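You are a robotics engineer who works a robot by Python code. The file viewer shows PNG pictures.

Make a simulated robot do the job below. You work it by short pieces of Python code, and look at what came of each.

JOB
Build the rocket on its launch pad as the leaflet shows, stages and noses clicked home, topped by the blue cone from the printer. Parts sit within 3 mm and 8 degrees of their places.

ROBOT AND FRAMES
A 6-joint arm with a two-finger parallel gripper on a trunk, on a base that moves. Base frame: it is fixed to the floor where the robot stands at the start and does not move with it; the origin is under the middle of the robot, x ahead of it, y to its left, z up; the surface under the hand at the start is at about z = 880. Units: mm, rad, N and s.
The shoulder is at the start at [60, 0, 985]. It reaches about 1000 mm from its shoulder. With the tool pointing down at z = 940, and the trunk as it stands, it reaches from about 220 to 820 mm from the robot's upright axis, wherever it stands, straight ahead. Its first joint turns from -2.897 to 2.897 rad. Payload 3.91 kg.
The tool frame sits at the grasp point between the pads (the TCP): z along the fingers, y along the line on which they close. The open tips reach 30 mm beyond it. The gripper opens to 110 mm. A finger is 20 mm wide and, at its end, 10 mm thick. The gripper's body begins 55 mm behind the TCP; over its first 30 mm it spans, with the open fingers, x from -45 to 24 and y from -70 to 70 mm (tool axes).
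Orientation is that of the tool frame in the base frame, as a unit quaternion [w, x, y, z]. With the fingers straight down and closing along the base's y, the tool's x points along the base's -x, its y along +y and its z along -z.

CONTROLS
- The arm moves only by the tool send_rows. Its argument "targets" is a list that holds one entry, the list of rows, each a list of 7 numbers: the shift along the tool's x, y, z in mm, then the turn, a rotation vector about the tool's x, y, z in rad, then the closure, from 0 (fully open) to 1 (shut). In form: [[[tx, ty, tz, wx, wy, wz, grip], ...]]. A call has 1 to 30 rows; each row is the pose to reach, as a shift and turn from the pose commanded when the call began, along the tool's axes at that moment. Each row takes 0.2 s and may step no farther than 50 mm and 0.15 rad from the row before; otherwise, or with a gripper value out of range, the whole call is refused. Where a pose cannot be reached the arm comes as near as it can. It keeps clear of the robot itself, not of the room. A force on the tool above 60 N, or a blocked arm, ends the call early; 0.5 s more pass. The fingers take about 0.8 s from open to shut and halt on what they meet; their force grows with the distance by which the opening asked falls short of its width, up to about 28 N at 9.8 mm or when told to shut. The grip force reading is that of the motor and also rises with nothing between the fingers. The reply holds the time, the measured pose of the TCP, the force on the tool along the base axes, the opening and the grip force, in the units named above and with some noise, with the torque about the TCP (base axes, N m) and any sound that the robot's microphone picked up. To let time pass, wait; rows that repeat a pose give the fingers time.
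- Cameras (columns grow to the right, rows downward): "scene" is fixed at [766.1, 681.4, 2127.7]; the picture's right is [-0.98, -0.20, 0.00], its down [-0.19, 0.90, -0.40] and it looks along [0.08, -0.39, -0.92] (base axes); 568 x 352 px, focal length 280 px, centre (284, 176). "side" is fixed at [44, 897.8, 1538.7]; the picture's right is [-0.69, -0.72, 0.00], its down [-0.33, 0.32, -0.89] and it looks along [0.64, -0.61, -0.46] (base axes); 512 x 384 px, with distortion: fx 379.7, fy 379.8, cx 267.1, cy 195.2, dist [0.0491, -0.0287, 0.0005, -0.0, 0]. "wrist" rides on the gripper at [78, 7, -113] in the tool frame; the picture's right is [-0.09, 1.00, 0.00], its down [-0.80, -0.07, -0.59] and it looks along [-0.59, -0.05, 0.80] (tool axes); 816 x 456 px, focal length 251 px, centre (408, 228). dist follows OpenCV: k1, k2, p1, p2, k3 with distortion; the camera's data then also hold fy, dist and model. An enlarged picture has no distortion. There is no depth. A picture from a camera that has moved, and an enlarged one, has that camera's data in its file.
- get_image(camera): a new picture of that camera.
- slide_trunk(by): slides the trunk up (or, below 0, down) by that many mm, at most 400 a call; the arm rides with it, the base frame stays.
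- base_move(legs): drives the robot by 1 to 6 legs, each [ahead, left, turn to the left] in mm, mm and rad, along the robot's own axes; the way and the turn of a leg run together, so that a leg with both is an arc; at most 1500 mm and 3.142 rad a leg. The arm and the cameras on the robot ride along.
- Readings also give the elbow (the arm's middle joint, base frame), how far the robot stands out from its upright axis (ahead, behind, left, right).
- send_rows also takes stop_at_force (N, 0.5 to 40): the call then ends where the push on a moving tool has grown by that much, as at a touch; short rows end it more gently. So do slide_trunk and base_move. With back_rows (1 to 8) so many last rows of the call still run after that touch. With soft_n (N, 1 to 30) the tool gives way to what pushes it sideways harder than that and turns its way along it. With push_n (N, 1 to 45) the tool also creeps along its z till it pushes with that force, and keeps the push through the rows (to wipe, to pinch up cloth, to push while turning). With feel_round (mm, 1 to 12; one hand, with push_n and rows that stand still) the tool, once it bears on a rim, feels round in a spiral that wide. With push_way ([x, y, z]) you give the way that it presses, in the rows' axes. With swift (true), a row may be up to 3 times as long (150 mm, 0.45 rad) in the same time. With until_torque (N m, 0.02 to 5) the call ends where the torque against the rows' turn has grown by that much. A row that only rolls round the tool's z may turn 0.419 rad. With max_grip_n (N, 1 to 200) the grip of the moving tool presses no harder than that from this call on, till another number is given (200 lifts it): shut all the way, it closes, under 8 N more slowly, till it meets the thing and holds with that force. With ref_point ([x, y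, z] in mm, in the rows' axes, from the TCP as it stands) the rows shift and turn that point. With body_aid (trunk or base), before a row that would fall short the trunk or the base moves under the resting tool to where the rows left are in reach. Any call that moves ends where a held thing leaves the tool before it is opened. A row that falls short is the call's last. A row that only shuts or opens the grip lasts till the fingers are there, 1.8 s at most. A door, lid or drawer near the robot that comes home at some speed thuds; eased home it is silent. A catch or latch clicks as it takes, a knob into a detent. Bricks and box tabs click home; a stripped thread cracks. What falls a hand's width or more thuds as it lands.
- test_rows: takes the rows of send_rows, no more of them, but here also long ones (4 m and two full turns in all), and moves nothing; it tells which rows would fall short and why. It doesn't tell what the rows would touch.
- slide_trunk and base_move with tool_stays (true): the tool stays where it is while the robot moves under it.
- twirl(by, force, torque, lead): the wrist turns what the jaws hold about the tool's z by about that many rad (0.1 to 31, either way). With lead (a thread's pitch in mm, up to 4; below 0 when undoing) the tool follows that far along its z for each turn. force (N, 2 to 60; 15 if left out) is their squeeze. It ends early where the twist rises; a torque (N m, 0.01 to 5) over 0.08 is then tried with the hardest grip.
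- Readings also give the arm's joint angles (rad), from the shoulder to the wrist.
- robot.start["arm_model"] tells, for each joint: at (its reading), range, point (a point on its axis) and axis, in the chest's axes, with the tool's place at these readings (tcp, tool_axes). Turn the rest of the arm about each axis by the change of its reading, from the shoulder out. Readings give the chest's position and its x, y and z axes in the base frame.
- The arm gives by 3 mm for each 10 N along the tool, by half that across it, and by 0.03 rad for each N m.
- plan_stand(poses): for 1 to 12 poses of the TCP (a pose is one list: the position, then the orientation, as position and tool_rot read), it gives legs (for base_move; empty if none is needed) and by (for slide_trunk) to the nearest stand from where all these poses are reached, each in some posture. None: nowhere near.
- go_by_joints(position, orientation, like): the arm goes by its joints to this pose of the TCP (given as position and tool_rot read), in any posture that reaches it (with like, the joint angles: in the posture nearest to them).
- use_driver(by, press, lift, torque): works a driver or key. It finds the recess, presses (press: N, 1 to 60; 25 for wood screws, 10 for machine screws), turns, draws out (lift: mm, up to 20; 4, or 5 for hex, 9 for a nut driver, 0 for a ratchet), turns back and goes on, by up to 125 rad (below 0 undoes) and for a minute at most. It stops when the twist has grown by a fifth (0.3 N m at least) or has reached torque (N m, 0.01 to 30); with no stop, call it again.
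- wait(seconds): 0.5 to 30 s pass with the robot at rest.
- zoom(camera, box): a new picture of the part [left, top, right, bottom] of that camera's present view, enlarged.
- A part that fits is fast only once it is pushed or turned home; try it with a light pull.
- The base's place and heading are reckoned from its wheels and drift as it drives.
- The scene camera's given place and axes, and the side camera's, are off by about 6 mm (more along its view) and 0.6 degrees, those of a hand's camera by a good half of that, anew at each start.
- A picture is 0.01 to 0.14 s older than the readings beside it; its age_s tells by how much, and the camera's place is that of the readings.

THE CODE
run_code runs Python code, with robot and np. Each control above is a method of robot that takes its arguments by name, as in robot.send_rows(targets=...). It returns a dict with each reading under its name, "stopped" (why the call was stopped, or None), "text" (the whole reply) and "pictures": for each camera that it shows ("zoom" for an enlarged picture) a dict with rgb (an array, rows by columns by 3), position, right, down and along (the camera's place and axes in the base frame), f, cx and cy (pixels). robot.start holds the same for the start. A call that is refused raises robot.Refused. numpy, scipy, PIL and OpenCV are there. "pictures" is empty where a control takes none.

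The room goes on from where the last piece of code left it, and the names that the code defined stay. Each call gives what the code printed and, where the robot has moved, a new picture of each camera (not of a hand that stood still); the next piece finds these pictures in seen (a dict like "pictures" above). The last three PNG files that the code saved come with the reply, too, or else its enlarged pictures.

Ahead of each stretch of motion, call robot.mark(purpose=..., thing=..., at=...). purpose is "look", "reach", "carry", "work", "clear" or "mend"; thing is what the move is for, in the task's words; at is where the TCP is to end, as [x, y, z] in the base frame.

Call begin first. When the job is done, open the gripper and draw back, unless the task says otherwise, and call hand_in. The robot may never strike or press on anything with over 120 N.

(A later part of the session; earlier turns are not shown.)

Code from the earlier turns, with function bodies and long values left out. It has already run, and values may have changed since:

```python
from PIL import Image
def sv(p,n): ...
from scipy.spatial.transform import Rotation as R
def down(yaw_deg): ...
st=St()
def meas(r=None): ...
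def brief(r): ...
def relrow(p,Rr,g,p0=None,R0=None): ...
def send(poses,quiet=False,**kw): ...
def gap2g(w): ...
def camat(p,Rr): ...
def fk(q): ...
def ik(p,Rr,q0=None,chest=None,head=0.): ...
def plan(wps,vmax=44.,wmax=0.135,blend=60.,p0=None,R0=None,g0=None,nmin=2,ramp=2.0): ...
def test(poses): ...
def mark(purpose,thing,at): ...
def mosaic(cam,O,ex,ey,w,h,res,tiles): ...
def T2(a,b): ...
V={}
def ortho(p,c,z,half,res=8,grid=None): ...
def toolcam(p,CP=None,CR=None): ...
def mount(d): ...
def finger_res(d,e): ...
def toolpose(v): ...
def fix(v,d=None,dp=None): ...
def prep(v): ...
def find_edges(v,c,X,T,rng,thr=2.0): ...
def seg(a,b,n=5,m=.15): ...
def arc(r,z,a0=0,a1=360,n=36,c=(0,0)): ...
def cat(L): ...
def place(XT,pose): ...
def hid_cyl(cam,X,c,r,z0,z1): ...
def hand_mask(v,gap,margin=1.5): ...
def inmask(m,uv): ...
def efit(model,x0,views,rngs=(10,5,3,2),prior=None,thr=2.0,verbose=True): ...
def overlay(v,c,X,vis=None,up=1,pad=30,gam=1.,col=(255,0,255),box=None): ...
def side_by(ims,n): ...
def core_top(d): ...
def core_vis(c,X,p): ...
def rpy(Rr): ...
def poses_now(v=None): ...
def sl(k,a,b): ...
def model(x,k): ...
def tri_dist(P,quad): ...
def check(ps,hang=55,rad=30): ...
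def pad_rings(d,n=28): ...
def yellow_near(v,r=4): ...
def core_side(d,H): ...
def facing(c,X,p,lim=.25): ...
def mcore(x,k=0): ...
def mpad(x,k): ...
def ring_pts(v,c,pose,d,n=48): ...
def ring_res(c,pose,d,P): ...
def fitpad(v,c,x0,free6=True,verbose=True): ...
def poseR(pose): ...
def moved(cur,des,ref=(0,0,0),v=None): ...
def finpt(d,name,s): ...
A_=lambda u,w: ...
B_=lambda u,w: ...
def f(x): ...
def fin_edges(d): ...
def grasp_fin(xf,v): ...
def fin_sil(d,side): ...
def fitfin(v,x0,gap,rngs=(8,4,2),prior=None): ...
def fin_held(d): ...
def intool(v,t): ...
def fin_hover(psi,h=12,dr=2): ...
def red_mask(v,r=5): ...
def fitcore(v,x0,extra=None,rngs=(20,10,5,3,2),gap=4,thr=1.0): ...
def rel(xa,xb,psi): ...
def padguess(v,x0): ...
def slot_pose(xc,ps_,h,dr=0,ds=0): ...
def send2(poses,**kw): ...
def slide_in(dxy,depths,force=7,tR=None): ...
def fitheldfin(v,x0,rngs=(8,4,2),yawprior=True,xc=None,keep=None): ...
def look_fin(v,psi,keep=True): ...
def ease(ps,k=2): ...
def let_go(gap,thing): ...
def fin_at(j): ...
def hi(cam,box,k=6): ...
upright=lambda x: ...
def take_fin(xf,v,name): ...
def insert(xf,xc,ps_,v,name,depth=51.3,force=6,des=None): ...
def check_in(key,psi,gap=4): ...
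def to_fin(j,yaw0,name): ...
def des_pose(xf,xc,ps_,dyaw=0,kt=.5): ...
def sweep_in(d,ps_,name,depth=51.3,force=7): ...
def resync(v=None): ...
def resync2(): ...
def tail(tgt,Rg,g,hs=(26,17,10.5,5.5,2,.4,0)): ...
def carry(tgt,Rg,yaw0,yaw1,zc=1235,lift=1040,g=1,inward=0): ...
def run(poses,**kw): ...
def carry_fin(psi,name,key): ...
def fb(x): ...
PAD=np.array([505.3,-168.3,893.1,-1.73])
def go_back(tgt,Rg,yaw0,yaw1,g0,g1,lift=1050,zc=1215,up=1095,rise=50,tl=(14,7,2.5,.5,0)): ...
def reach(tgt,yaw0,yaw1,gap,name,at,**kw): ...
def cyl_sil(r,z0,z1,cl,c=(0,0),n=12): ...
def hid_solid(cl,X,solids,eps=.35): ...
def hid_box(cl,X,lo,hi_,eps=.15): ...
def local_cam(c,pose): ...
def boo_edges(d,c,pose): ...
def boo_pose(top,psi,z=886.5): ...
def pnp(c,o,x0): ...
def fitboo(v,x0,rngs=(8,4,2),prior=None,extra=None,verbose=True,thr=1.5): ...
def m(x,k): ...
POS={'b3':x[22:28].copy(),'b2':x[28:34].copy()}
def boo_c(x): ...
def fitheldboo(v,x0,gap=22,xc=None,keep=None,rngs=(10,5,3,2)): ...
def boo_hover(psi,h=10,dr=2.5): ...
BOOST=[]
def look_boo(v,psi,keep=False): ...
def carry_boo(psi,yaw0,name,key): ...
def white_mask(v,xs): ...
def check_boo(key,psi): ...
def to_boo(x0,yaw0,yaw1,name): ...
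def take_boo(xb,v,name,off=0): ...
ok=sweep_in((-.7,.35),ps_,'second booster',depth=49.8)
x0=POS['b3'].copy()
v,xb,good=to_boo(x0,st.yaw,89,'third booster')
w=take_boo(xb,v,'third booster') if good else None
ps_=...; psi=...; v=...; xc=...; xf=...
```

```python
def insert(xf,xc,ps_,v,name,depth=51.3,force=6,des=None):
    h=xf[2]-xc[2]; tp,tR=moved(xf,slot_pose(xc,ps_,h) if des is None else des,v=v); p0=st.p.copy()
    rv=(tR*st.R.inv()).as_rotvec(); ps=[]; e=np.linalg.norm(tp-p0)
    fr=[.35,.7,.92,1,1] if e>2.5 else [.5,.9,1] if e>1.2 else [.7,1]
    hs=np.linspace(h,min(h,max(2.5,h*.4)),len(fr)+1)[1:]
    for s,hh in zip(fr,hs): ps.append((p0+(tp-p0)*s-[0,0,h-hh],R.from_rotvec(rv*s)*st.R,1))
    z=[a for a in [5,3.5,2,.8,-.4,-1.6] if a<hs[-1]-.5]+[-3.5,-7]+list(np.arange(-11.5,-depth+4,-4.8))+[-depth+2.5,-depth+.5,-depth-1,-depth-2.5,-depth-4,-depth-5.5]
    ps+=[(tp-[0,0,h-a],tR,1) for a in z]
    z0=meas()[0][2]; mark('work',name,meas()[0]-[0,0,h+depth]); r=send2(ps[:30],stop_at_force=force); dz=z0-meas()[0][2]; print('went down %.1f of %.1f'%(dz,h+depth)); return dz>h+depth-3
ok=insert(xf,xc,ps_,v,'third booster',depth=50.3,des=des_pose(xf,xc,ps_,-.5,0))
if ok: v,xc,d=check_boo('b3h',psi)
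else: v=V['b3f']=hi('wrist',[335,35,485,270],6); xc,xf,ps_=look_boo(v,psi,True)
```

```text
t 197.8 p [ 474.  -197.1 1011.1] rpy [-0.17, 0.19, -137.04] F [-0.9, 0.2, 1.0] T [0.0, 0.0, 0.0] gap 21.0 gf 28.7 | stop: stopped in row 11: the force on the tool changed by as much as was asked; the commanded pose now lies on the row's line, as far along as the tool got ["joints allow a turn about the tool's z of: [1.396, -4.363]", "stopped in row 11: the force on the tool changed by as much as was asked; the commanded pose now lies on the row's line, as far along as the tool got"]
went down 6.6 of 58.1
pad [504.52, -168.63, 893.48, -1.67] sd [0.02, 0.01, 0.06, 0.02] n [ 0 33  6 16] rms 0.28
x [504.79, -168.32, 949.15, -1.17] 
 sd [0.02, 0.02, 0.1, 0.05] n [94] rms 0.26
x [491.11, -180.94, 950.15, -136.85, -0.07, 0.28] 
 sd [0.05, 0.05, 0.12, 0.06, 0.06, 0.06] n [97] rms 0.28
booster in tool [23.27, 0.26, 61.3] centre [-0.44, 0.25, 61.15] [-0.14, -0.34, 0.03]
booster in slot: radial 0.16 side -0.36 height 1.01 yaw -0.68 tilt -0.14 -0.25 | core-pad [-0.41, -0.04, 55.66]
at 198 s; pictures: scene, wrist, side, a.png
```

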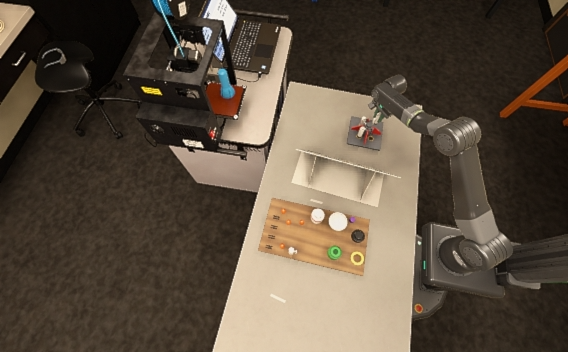

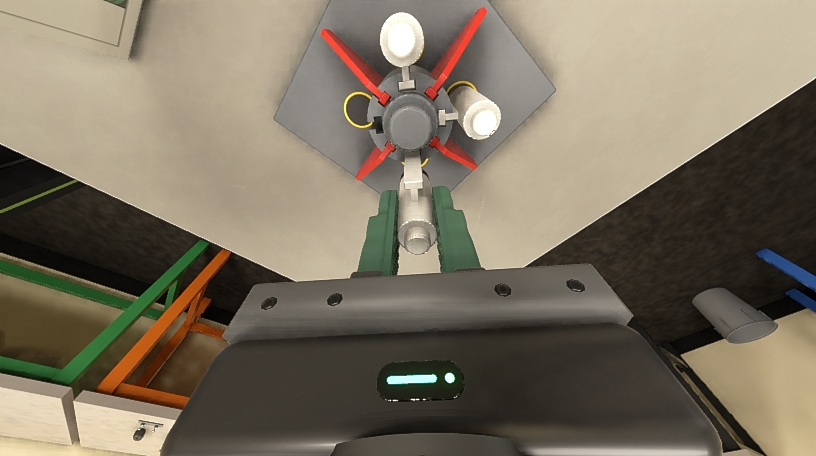

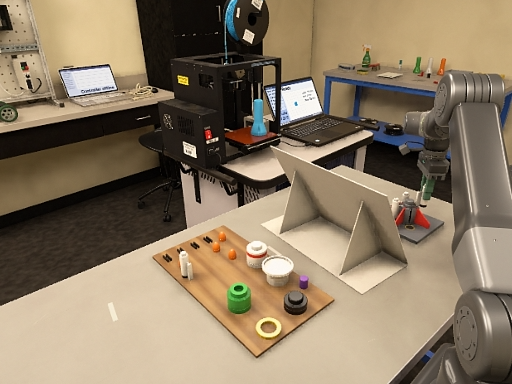

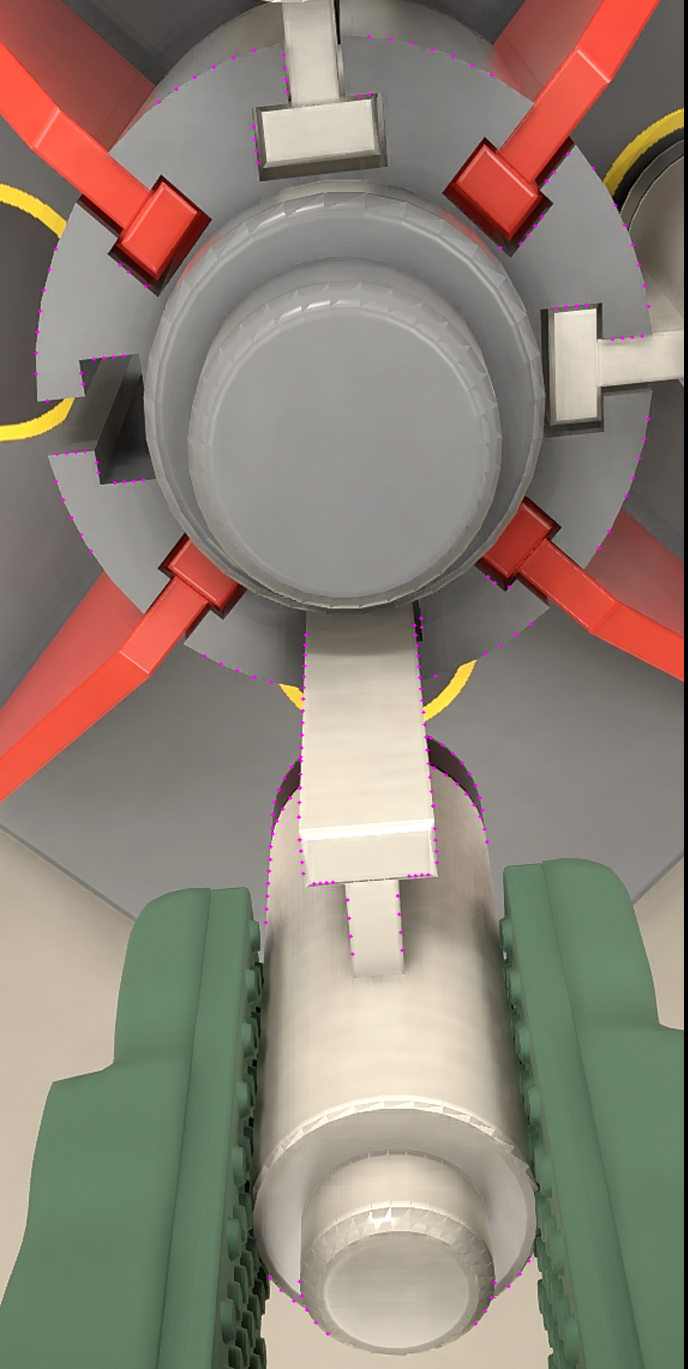

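```python
ok=sweep_in((.25,-.5),ps_,'third booster',depth=51.2)
if ok: v,xc,d=check_boo('b3h',psi)
else: v=V['b3g']=hi('wrist',[335,35,485,270],6); xc,xf,ps_=look_boo(v,psi,True)
```

```text
t 199.9 p [ 474.  -196.8 1010.1] rpy [-0.17, 0.19, -137.04] F [1.0, -0.3, -1.0] T [-0.03, -0.05, -0.02] gap 21.0 gf 28.1 | stop: stopped in row 8: the force on the tool changed by as much as was asked; the commanded pose now lies on the row's line, as far along as the tool got ["joints allow a turn about the tool's z of: [1.396, -4.363]", "stopped in row 8: the force on the tool changed by as much as was asked; the commanded pose now lies on the row's line, as far along as the tool got"]
went down 1.0
pad [505.1, -168.12, 892.59, -1.71] sd [0.02, 0.01, 0.07, 0.02] n [ 0 32  6 16] rms 0.26
x [505.31, -167.69, 948.25, -1.18] 
 sd [0.02, 0.02, 0.09, 0.05] n [93] rms 0.24
x [491.59, -180.48, 948.5, -136.88, -0.15, 0.29] 
 sd [0.05, 0.05, 0.12, 0.06, 0.06, 0.06] n [98] rms 0.32
booster in tool [23.27, 0.25, 61.29] centre [-0.44, 0.24, 61.15] [-0.13, -0.35, 0.03]
booster in slot: radial 0.30 side -0.26 height 0.25 yaw -0.70 tilt -0.09 -0.31 | core-pad [-0.45, -0.17, 55.66]
at 200 s; pictures: scene, wrist, side, a.png
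```

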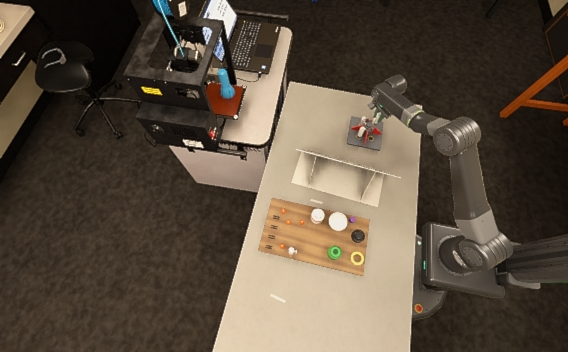

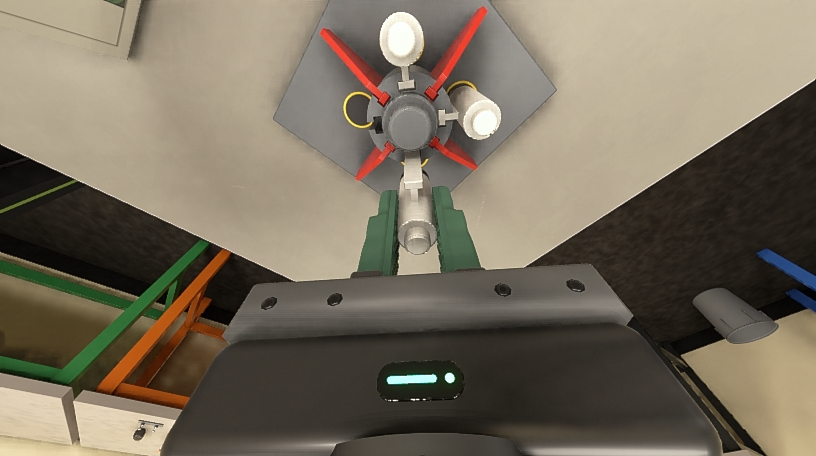

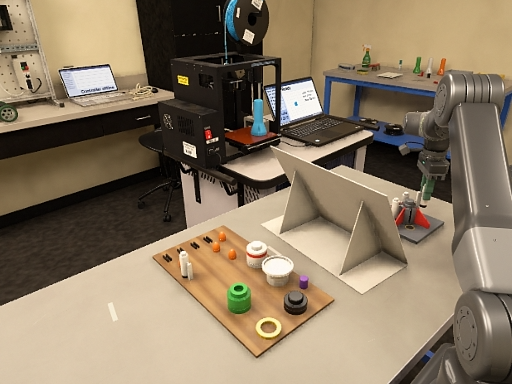

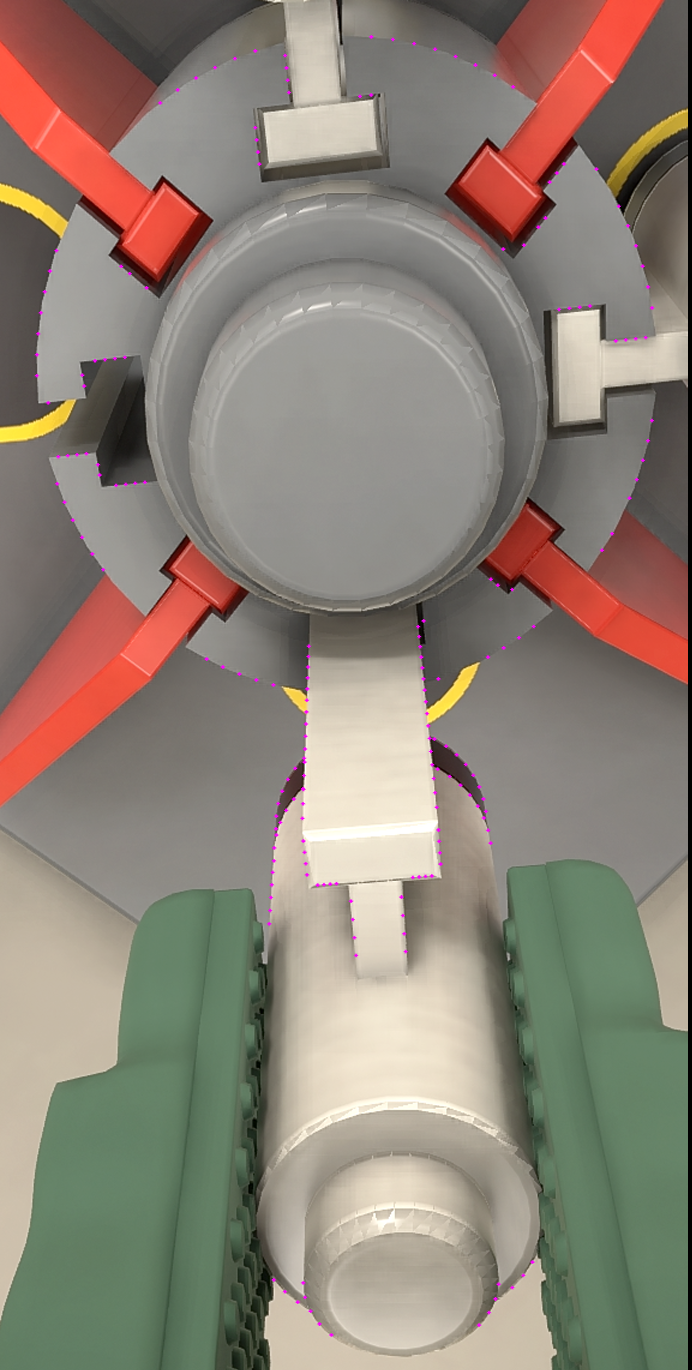

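```python
ok=sweep_in((.6,-.25),ps_,'third booster',depth=50.4)
if ok: v,xc,d=check_boo('b3h',psi)
else: v=V['b3g']=hi('wrist',[335,35,485,270],6); xc,xf,ps_=look_boo(v,psi,True)
```

```text
t 204.9 p [ 476.  -196.2  959.6] rpy [-0.21, 0.08, -137.04] F [-1.3, -0.8, 0.8] T [-0.04, 0.04, 0.01] gap 21.0 gf 27.7 | stop: stopped in row 22: the force on the tool changed by as much as was asked; the commanded pose now lies on the row's line, as far along as the tool got ["joints allow a turn about the tool's z of: [1.396, -4.363]", "stopped in row 22: the force on the tool changed by as much as was asked; the commanded pose now lies on the row's line, as far along as the tool got"]
went down 50.5
pad [505.92, -168.03, 893.39, -1.69] sd [0.02, 0.01, 0.06, 0.02] n [ 0 25  0 11] rms 0.2
x [506.33, -167.8, 949.04, -1.43] 
 sd [0.02, 0.02, 0.06, 0.04] n [91] rms 0.29
radial -0.51 side 0.16 height -50.06
at 205 s; pictures: scene, wrist, side, a.png
```

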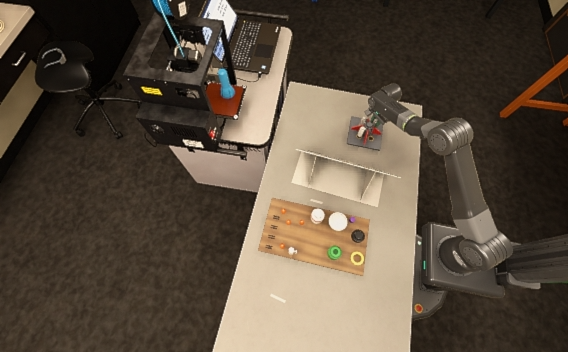

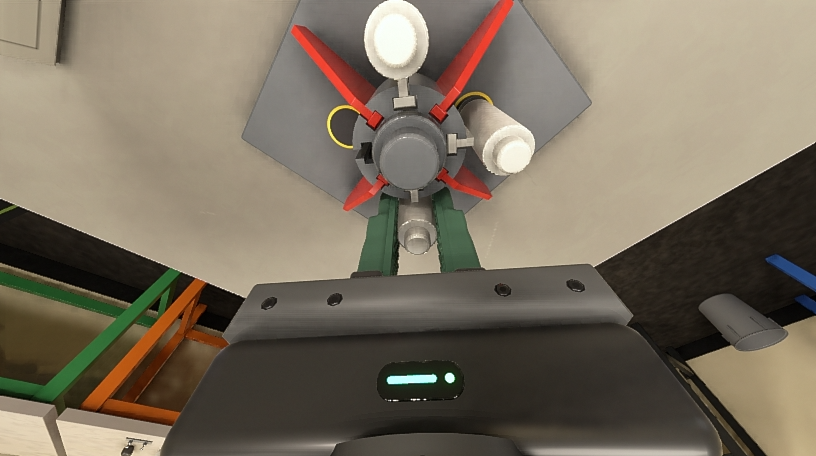

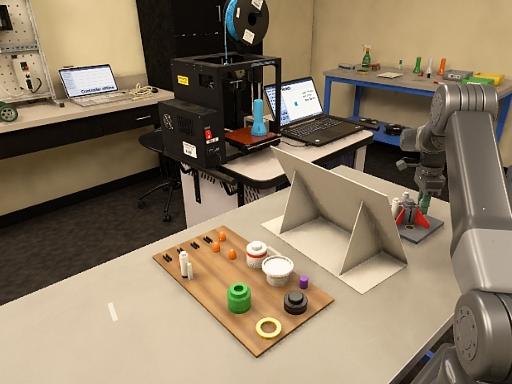

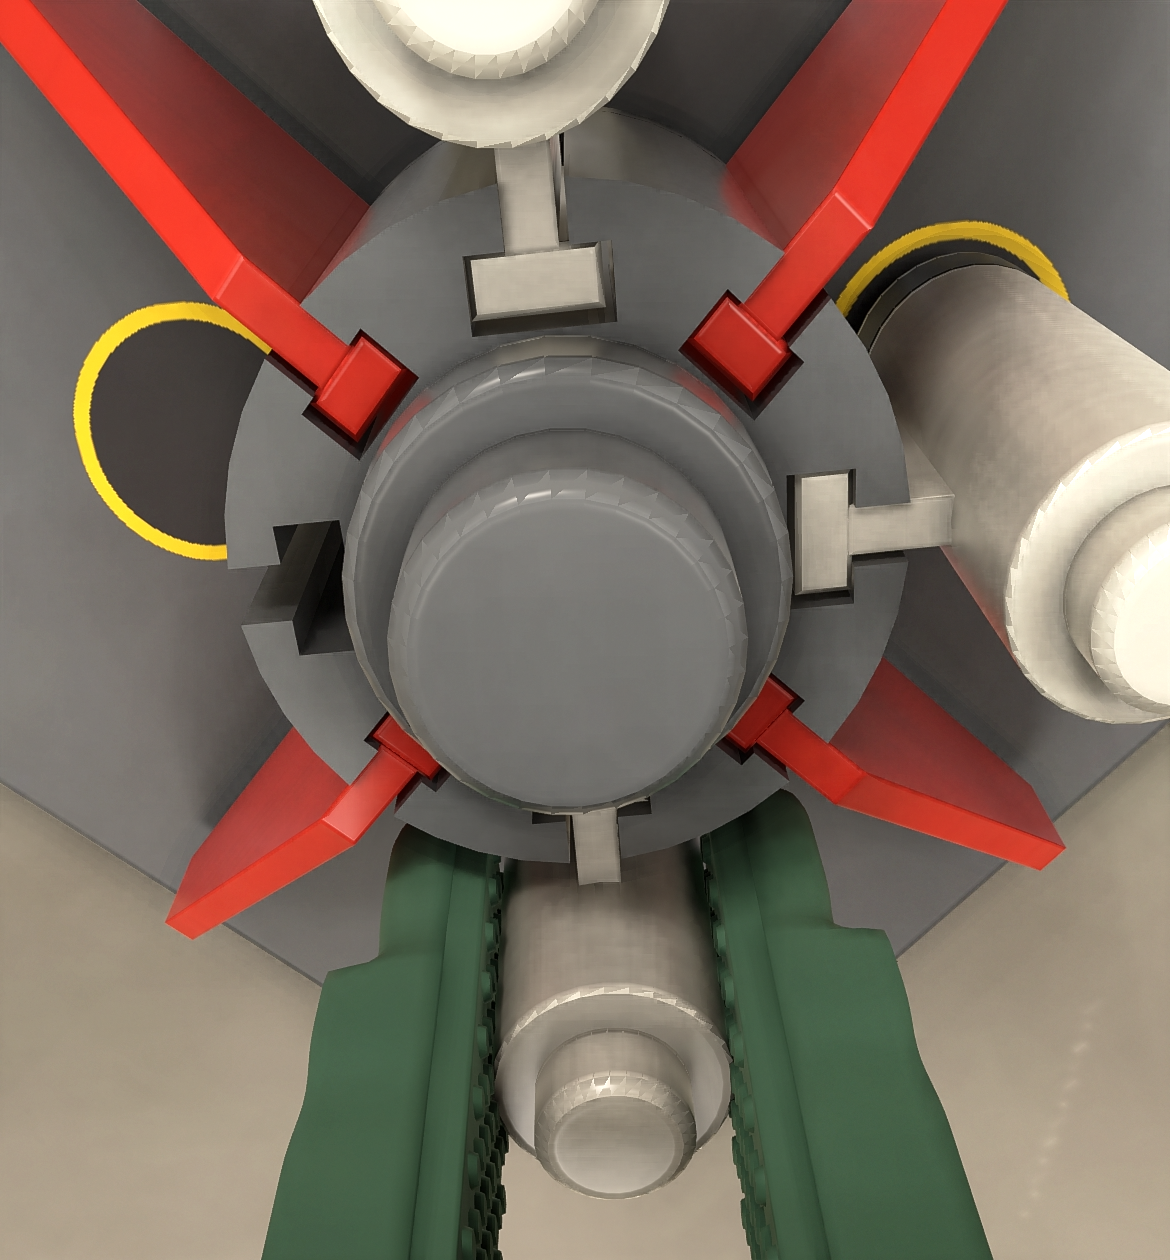

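```python
BOOST.append(psi); let_go(29,'third booster'); resync2()
x0=POS['b2'].copy(); x0[:2]-=[1.5,.8]
v,xb,good=to_boo(x0,st.yaw,10,'fourth booster')
w=take_boo(xb,v,'fourth booster',off=6.5) if good else None
if w is not None:
    psi=PAD[3]-225; v,xc,xf,ps_=carry_boo(psi,st.yaw,'fourth booster','b4e')
```

```text
t 205.8 p [ 476.6 -195.6  960.1] rpy [-0.36, 0.02, -137.04] F [0.5, 0.8, 0.2] T [0.03, 0.03, 0.0] gap 28.8 gf 0.1 | stop: None ['mean force: [-0.06, -0.73, 0.3]', "joints allow a turn about the tool's z of: [1.396, -4.363]"]
rows 30 ikerr 0.0 hand-leaflet 40 arm-leaflet 128 maxdq 0.12 q4min 0.72 q6max 1.55 q7 0.09..1.50
t 212.6 p [ 768.2  500.1 1005.8] rpy [0.35, 0.08, 9.76] F [0.1, 0.0, -0.1] T [0.02, 0.05, 0.02] gap 37.1 gf 0.0 | stop: None ["joints allow a turn about the tool's z of: [2.793, -2.967]"]
cmd [767.3, 500.63, 1003.0] [0.0, 0.0, 10.0] | cam [768.33, 497.66, 1006.48] [0.34, 0.13, 9.79] | tcp [ 768.2  500.1 1005.8] [0.35, 0.08, 9.76] | fk [ 767.9  499.5 1005.7] [0.35, 0.11, 9.81]
x [744.75, 497.65, 887.54, 3.91, 0.02, -0.04] 
 sd [0.06, 0.04, 0.17, 0.08, 0.03, 0.05] n [166] rms 0.36
t 215.5 p [766.8 500.3 948. ] rpy [0.32, -0.26, 10.33] F [0.2, 0.0, 0.0] T [0.01, 0.0, 0.0] gap 33.8 gf 0.0 | stop: None ["joints allow a turn about the tool's z of: [2.793, -2.967]"]
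x [743.75, 498.72, 887.13, 3.99, 0.11, -0.4] 
 sd [0.05, 0.02, 0.11, 0.05, 0.03, 0.06] n [159] rms 0.35
booster in tool [23.83, 1.03, 61.43] centre [0.26, -1.57, 61.38] [0.28, -0.12, 6.3]
t 216.2 p [767.5 501.8 949.3] rpy [0.33, -0.15, 10.33] F [-0.7, -0.2, -0.3] T [0.01, 0.01, 0.0] gap 20.9 gf 27.5 | stop: None ['mean force: [0.06, 0.09, -0.03]', "joints allow a turn about the tool's z of: [2.793, -2.967]"]
cmd [768.4, 499.27, 949.56] [0.0, 0.0, 10.41] | cam [766.61, 501.1, 948.56] [0.25, -0.14, 10.33] | tcp [767.5 501.8 949.3] [0.33, -0.15, 10.33] | fk [768.  502.  948.9] [0.25, -0.19, 10.34]
x [742.53, 499.63, 887.16, 3.86, 0.1, -0.38] 
 sd [0.06, 0.03, 0.16, 0.08, 0.04, 0.07] n [109] rms 0.46
booster in tool [24.1, 2.6, 61.35] centre [0.54, -0.07, 61.24] [0.2, -0.26, 6.47]
rows 40 ikerr 2.5 hand-leaflet 38 arm-leaflet 165 maxdq 0.12 q4min 0.77 q6max 1.64 q7 0.08..3.00
[ 474.2 -135.5 1020.2] -220.2613208764577
Traceback (most recent call last):
  File "code71", line 7, in <module>
    psi=PAD[3]-225; v,xc,xf,ps_=carry_boo(psi,st.yaw,'fourth booster','b4e')
                                ~~~~~~~~~^^^^^^^^^^^^^^^^^^^^^^^^^^^^^^^^^^^
  File "code61", line 25, in carry_boo
    assert o[:,0].max()<1 and o[:,1].min()>20 and o[:,3].max()<.3
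           ^^^^^^^^^^^^^^^^^^^^^^^^^^^^^^^^^^^^^^^^^^^^^^^^^^^^^^
AssertionError
at 216 s; pictures: scene, wrist, side, a.png, b.png
```

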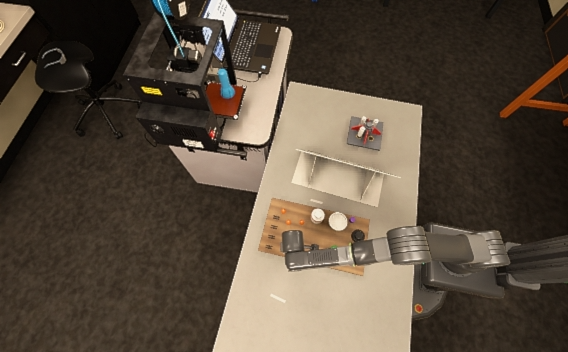

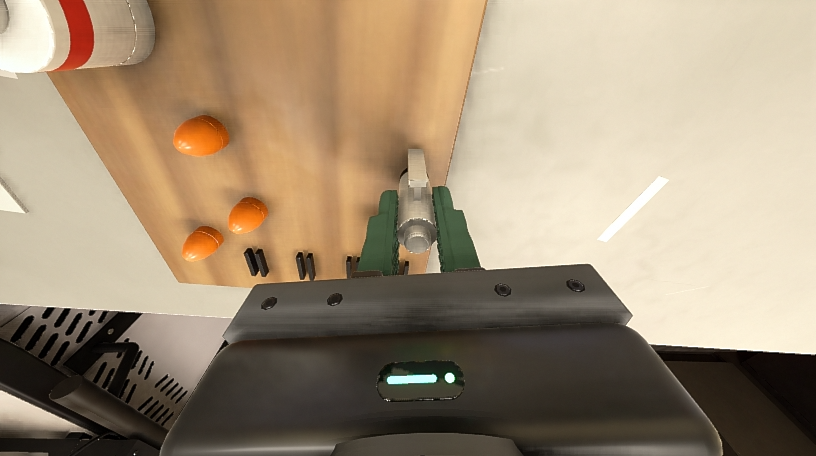

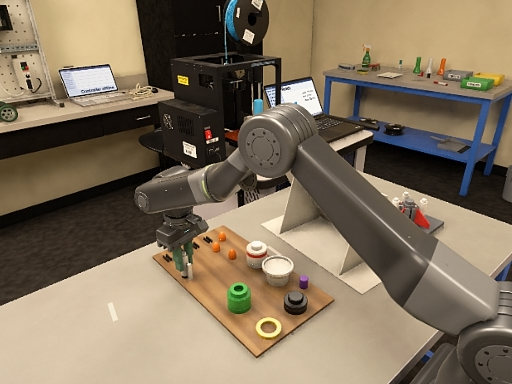

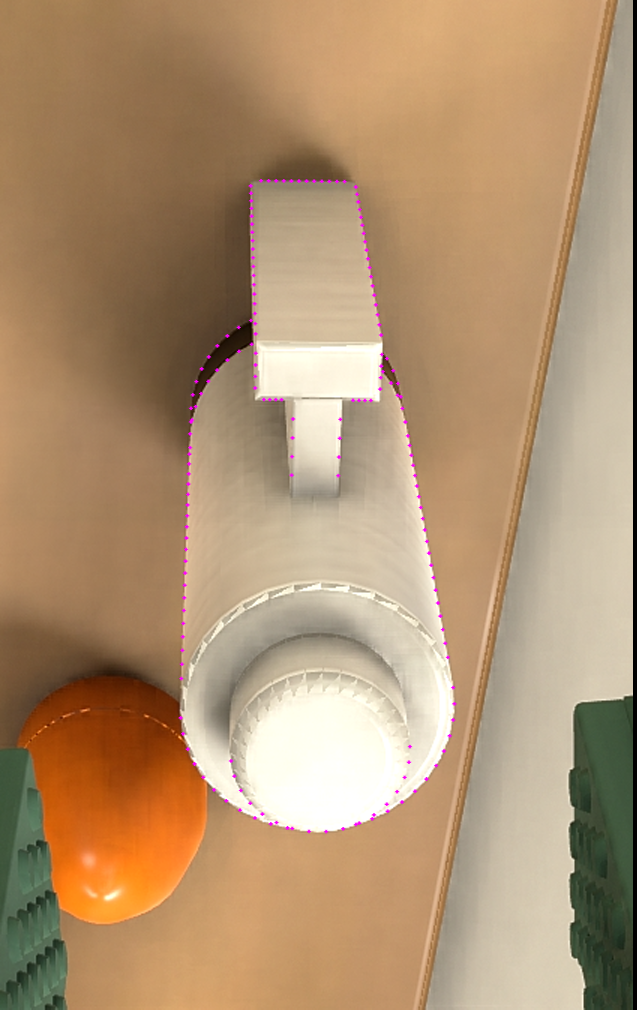

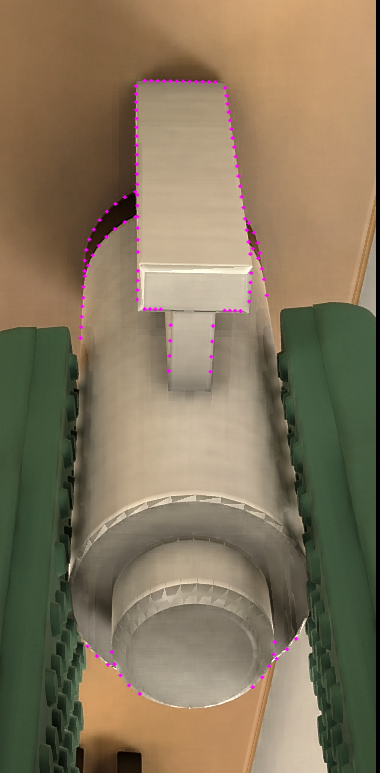

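```python
psi=PAD[3]-225
tgt,Rg,yaw=boo_hover(psi+.3); yaw2=yaw+1.4; Rg2=down(yaw2); tgt2=tgt+Rg.apply(st.held[0])-Rg2.apply(st.held[0])
ps=carry(tgt2,Rg2,st.yaw,yaw2,zc=1245,lift=1060); o=check(ps,hang=62,rad=25); print(tgt2,yaw2,o[-12:,6].tolist())
r=robot.test_rows(targets=[[relrow(*x) for x in ps[3::4]+[ps[-1],(tgt2-[0,0,60],Rg2,1)]]]); print(r['text'])
```

```text
rows 40 ikerr 0.0 hand-leaflet 38 arm-leaflet 164 maxdq 0.12 q4min 0.77 q6max 1.64 q7 0.08..2.98
[ 473.6 -136.1 1020.2] -218.56132087645767 [2.6890094011311563, 2.801322914010285, 2.917099214213153, 2.96801279224075, 2.98164439254247, 2.981644530707228, 2.9816446457870684, 2.9816447298727304, 2.9816447950484846, 2.9816448409082525, 2.9816448619346128, 2.9816448671971245]
would fall short: row 7, 8, 9, 10, 11, 12 (row 7: joint 6 at its end (1 is at the shoulder); short by 12.0 mm and 0.681 rad; another posture of the arm reaches the last pose; with body_aid the robot looks for a place from which the rows are in reach)
at 216 s; pictures: scene, wrist, side
```

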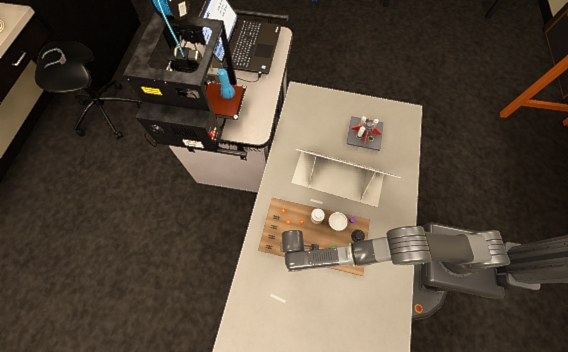

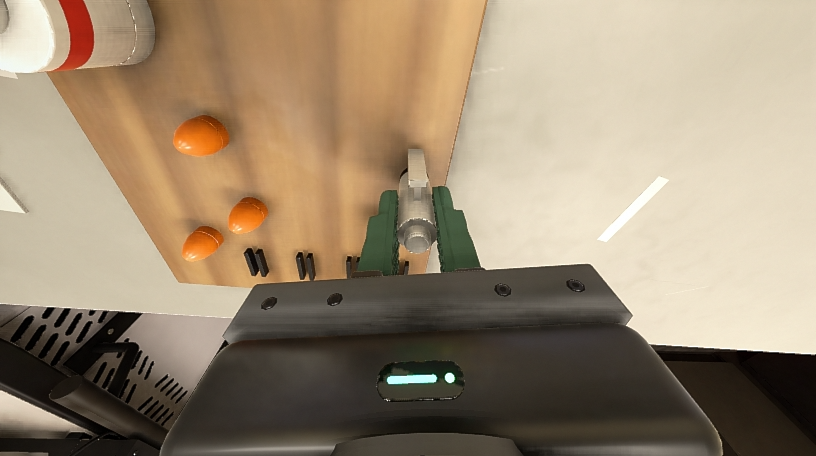

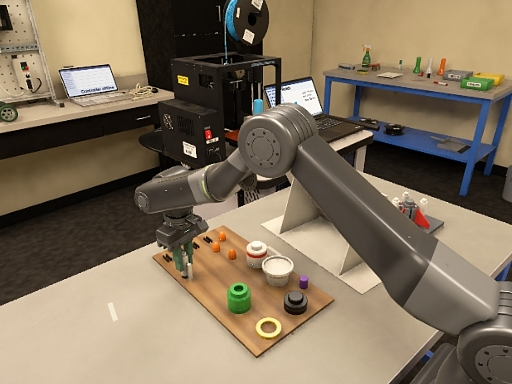

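```python
def unwrap_rows(rows):
    prev=np.zeros(3)
    for r in rows:
        a=np.array(r[3:6]); n=np.linalg.norm(a)
        if n>1e-6:
            b=a*(1-2*np.pi/n)
            if np.linalg.norm(b-prev)<np.linalg.norm(a-prev): a=b
        r[3:6]=[float(x) for x in a]; prev=a
    return rows
rows=unwrap_rows([relrow(*x) for x in ps[3::4]+[ps[-1],(tgt2-[0,0,60],Rg2,1)]]); print(np.round(np.array(rows)[:,5],2).tolist())
print(robot.test_rows(targets=[rows])['text'])
for dy in (-1,-2,-3):
    rows=unwrap_rows([relrow(*x) for x in ps[3::4]+[(tgt2,down(yaw2+dy),1)]]); print(dy,robot.test_rows(targets=[rows])['text'])
```

```text
[0.11, 0.67, 1.24, 1.81, 2.37, 2.94, 3.51, 3.98, 4.0, 4.0, 4.0, 4.0]
every row is in reach
-1 every row is in reach
-2 every row is in reach
-3 every row is in reach
at 216 s; pictures: scene, wrist, side
```

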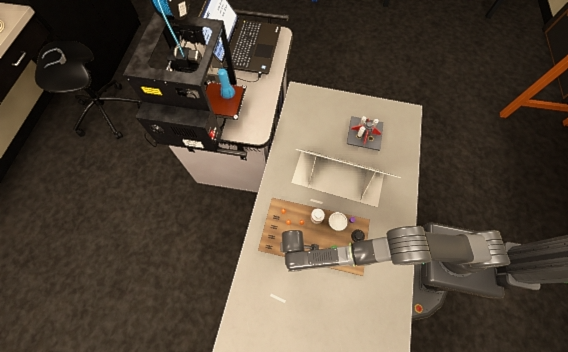

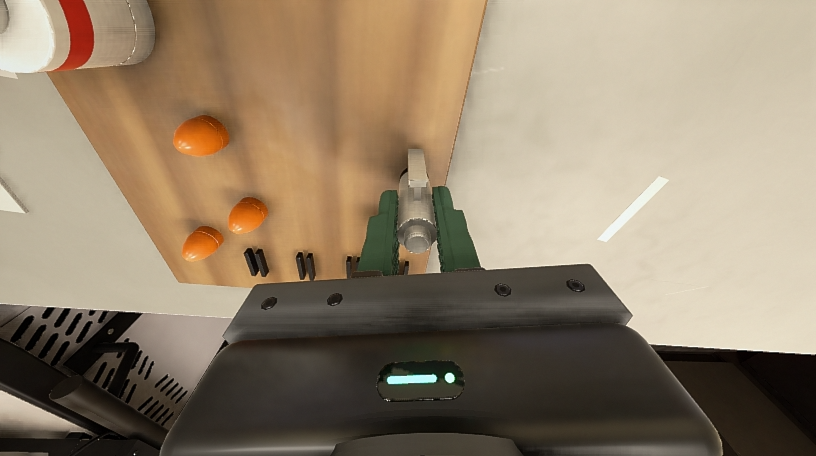

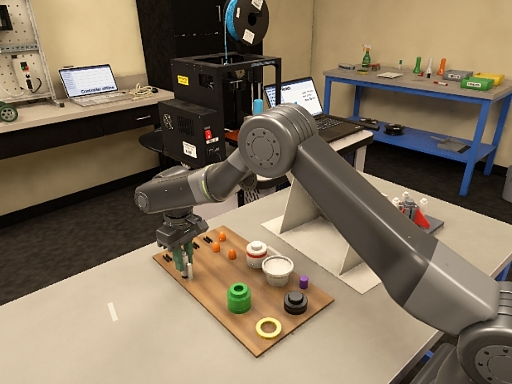

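```python
def send(poses,quiet=False,**kw):
    rows=unwrap_rows([relrow(*x) for x in poses])
    r=robot.send_rows(targets=[rows],**kw); st.last=r; st.log.append(r)
    st.g=poses[-1][2]
    if r['stopped'] or any(k in kw for k in ['push_n','soft_n','body_aid']): st.p,st.R=meas(r)
    else: st.p,st.R=np.array(poses[-1][0],float),poses[-1][1]
    if not quiet: brief(r)
    return r
yaw2=yaw+.7; Rg2=down(yaw2); tgt2=tgt+Rg.apply(st.held[0])-Rg2.apply(st.held[0])+[0,0,1.5]
ps=carry(tgt2,Rg2,st.yaw,yaw2,zc=1245,lift=1060); o=check(ps,hang=62,rad=25)
mark('carry','fourth booster',tgt2-[0,0,61]); r=run(ps); poses_now(); st.yaw=yaw2; print(r['joint angles'])
v=V['b4e']=hi('wrist',[335,35,485,270],6); xc,xf,ps_=look_boo(v,psi)
```

```text
rows 40 ikerr 0.0 hand-leaflet 38 arm-leaflet 165 maxdq 0.12 q4min 0.77 q6max 1.64 q7 0.08..2.99
t 225.8 p [ 473.6 -136.  1017.5] rpy [-0.32, -0.48, 140.85] F [0.0, 0.0, -0.4] T [0.02, 0.0, 0.01] gap 20.8 gf 27.8 | stop: None ["joints allow a turn about the tool's z of: [0.0, -5.934]"]
cmd [473.85, -135.85, 1021.7] [0.0, 0.0, 140.74] | cam [473.78, -134.88, 1018.26] [-0.35, -0.45, 140.73] | tcp [ 473.6 -136.  1017.5] [-0.32, -0.48, 140.85] | fk [ 473.6 -135.1 1019. ] [-0.26, -0.49, 140.74]
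[0.833, 0.963, 0.0, 0.976, 0.003, 1.21, 2.995]
pad [504.6, -166.83, 892.56, -1.77] sd [0.02, 0.02, 0.1, 0.02] n [17  7 11  0] rms 0.18
x [504.97, -166.4, 948.1, -1.83] 
 sd [0.02, 0.02, 0.1, 0.07] n [80] rms 0.33
x [490.5, -151.63, 956.51, 134.16, 0.75, 0.2] 
 sd [0.05, 0.04, 0.13, 0.07, 0.06, 0.06] n [108] rms 0.46
booster in tool [24.03, 2.76, 61.55] centre [0.48, 0.04, 61.47] [0.09, -0.18, 6.57]
booster in slot: radial 2.22 side 0.45 height 8.42 yaw 1.00 tilt -0.36 -0.68 | core-pad [0.07, -0.57, 55.54]
at 226 s; pictures: scene, wrist, side, a.png
```

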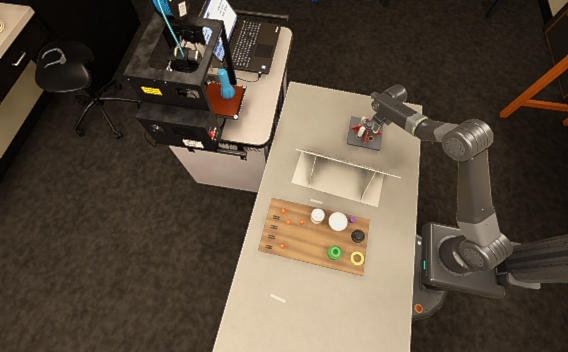

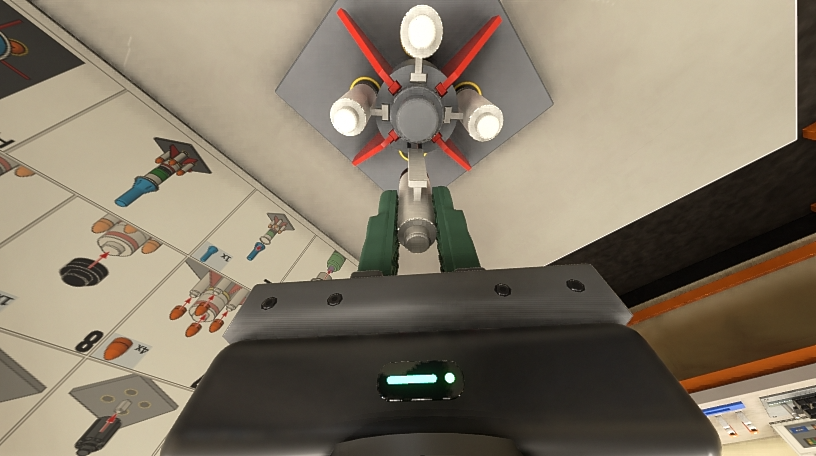

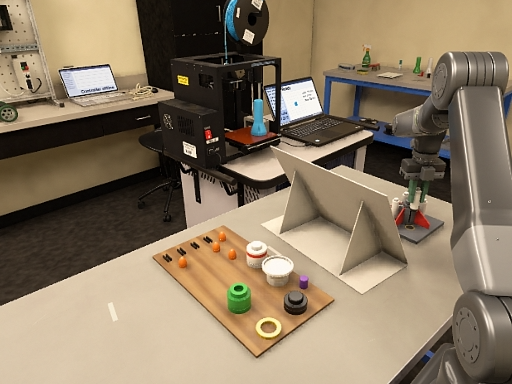

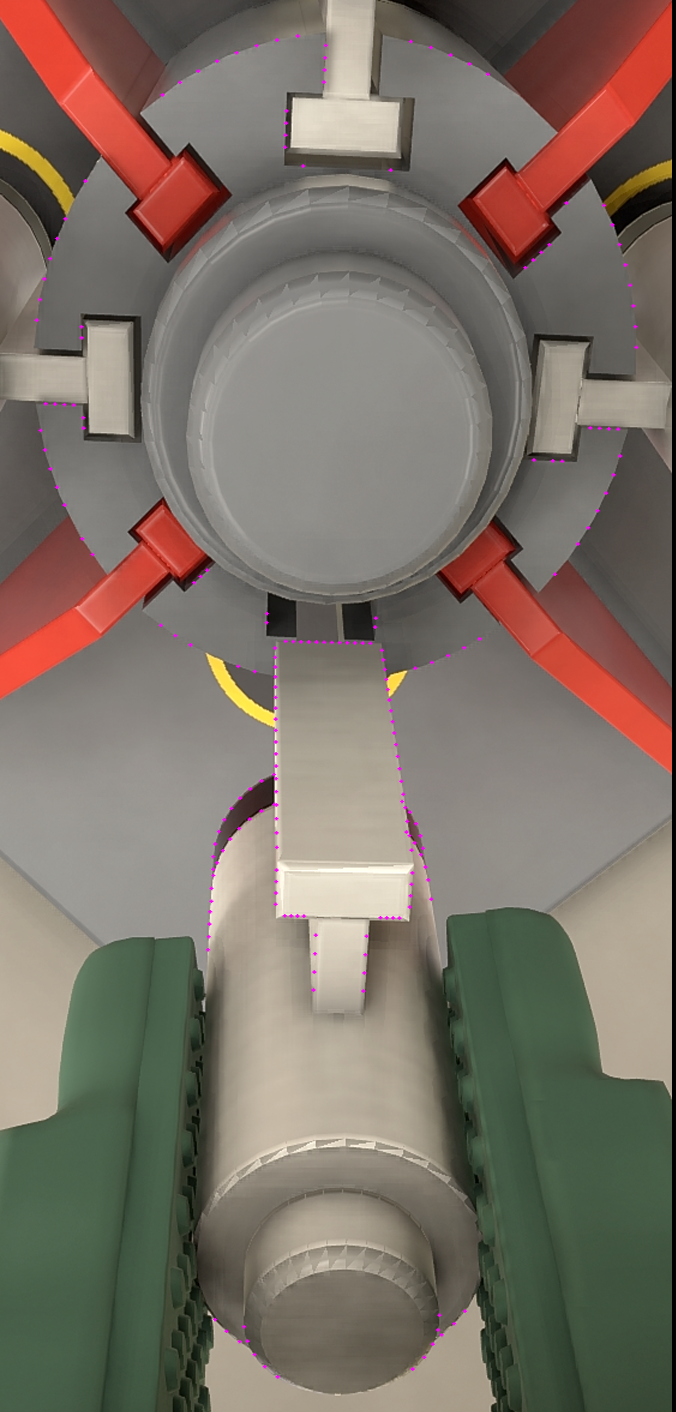

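```python
E_=R.from_rotvec(np.radians([.21,0,-.1])); st.R=E_*st.R
des=des_pose(xf,xc,ps_,(xf[3]-ps_+180)%360-180,0); des[:3]+=R.from_euler('z',ps_,degrees=True).apply([-.13,-.08,0])
ok=insert(xf,xc,ps_,v,'fourth booster',depth=50.3,des=des)
if ok: v,xc,d=check_boo('b4h',psi)
else: v=V['b4f']=hi('wrist',[335,35,485,270],6); xc,xf,ps_=look_boo(v,psi,True)
```

```text
t 231.0 p [ 476.5 -137.9  959.6] rpy [-0.32, -0.48, 140.85] F [-0.2, 0.1, 0.5] T [0.0, -0.04, -0.02] gap 20.8 gf 28.3 | stop: stopped in row 23: the force on the tool changed by as much as was asked; the commanded pose now lies on the row's line, as far along as the tool got ["joints allow a turn about the tool's z of: [0.0, -5.934]", "stopped in row 23: the force on the tool changed by as much as was asked; the commanded pose now lies on the row's line, as far along as the tool got"]
went down 57.9 of 58.7
pad [505.94, -167.7, 892.74, -1.73] sd [0.02, 0.02, 0.1, 0.02] n [12  0  9  0] rms 0.37
x [505.82, -167.36, 948.24, -1.93] 
 sd [0.02, 0.02, 0.06, 0.04] n [84] rms 0.29
radial -0.29 side -0.25 height -50.12
at 231 s; pictures: scene, wrist, side, a.png
```

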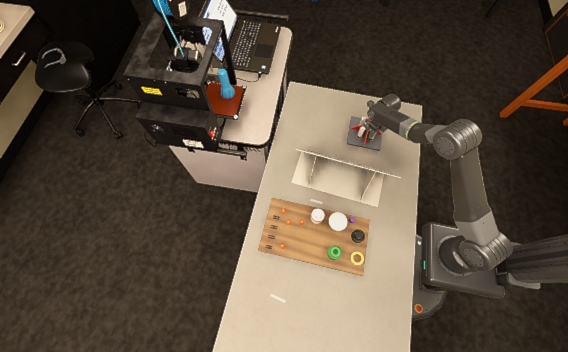

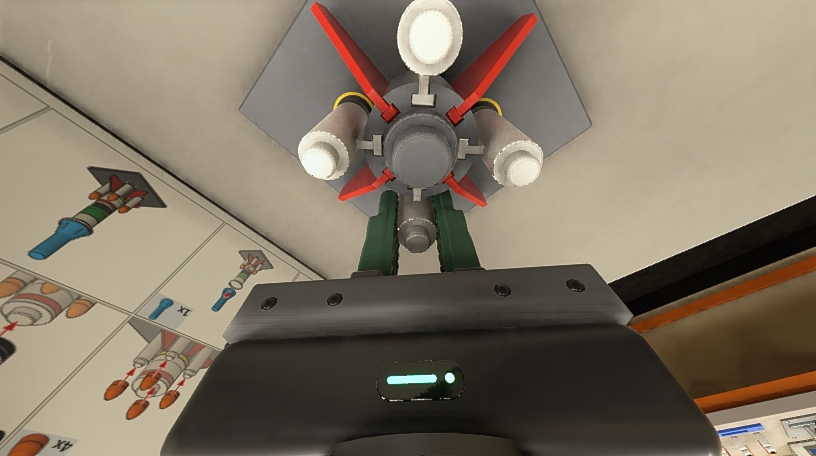

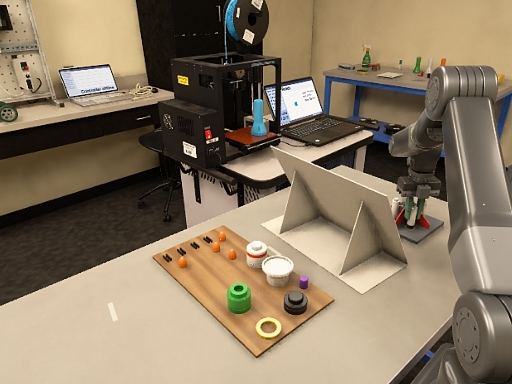

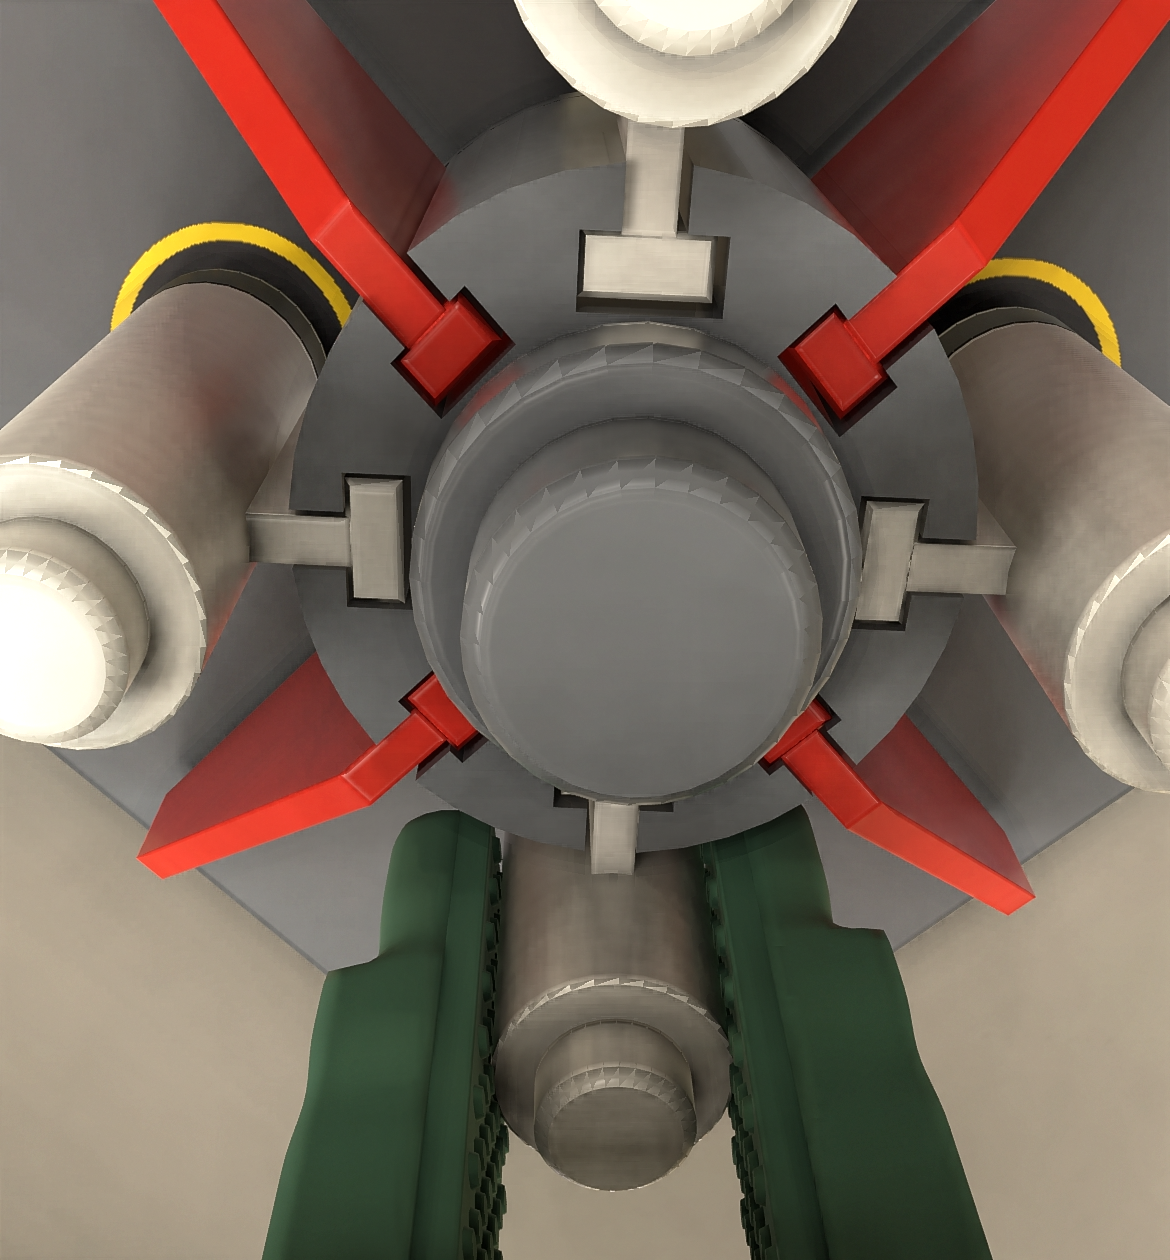

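```python
BOOST.append(psi)
sv(V['b1g'],'a.png')
V['sd3']=hi('side',[222,235,322,345],6); Image.fromarray(V['sd3']['rgb']).resize((1200,1320),Image.LANCZOS).save('b.png')
V['sc3']=hi('scene',[305,200,372,272],6); Image.fromarray(V['sc3']['rgb']).resize((1005,1080),Image.LANCZOS).save('c.png')
```

```text
at 231 s; pictures: a.png, b.png, c.png
```

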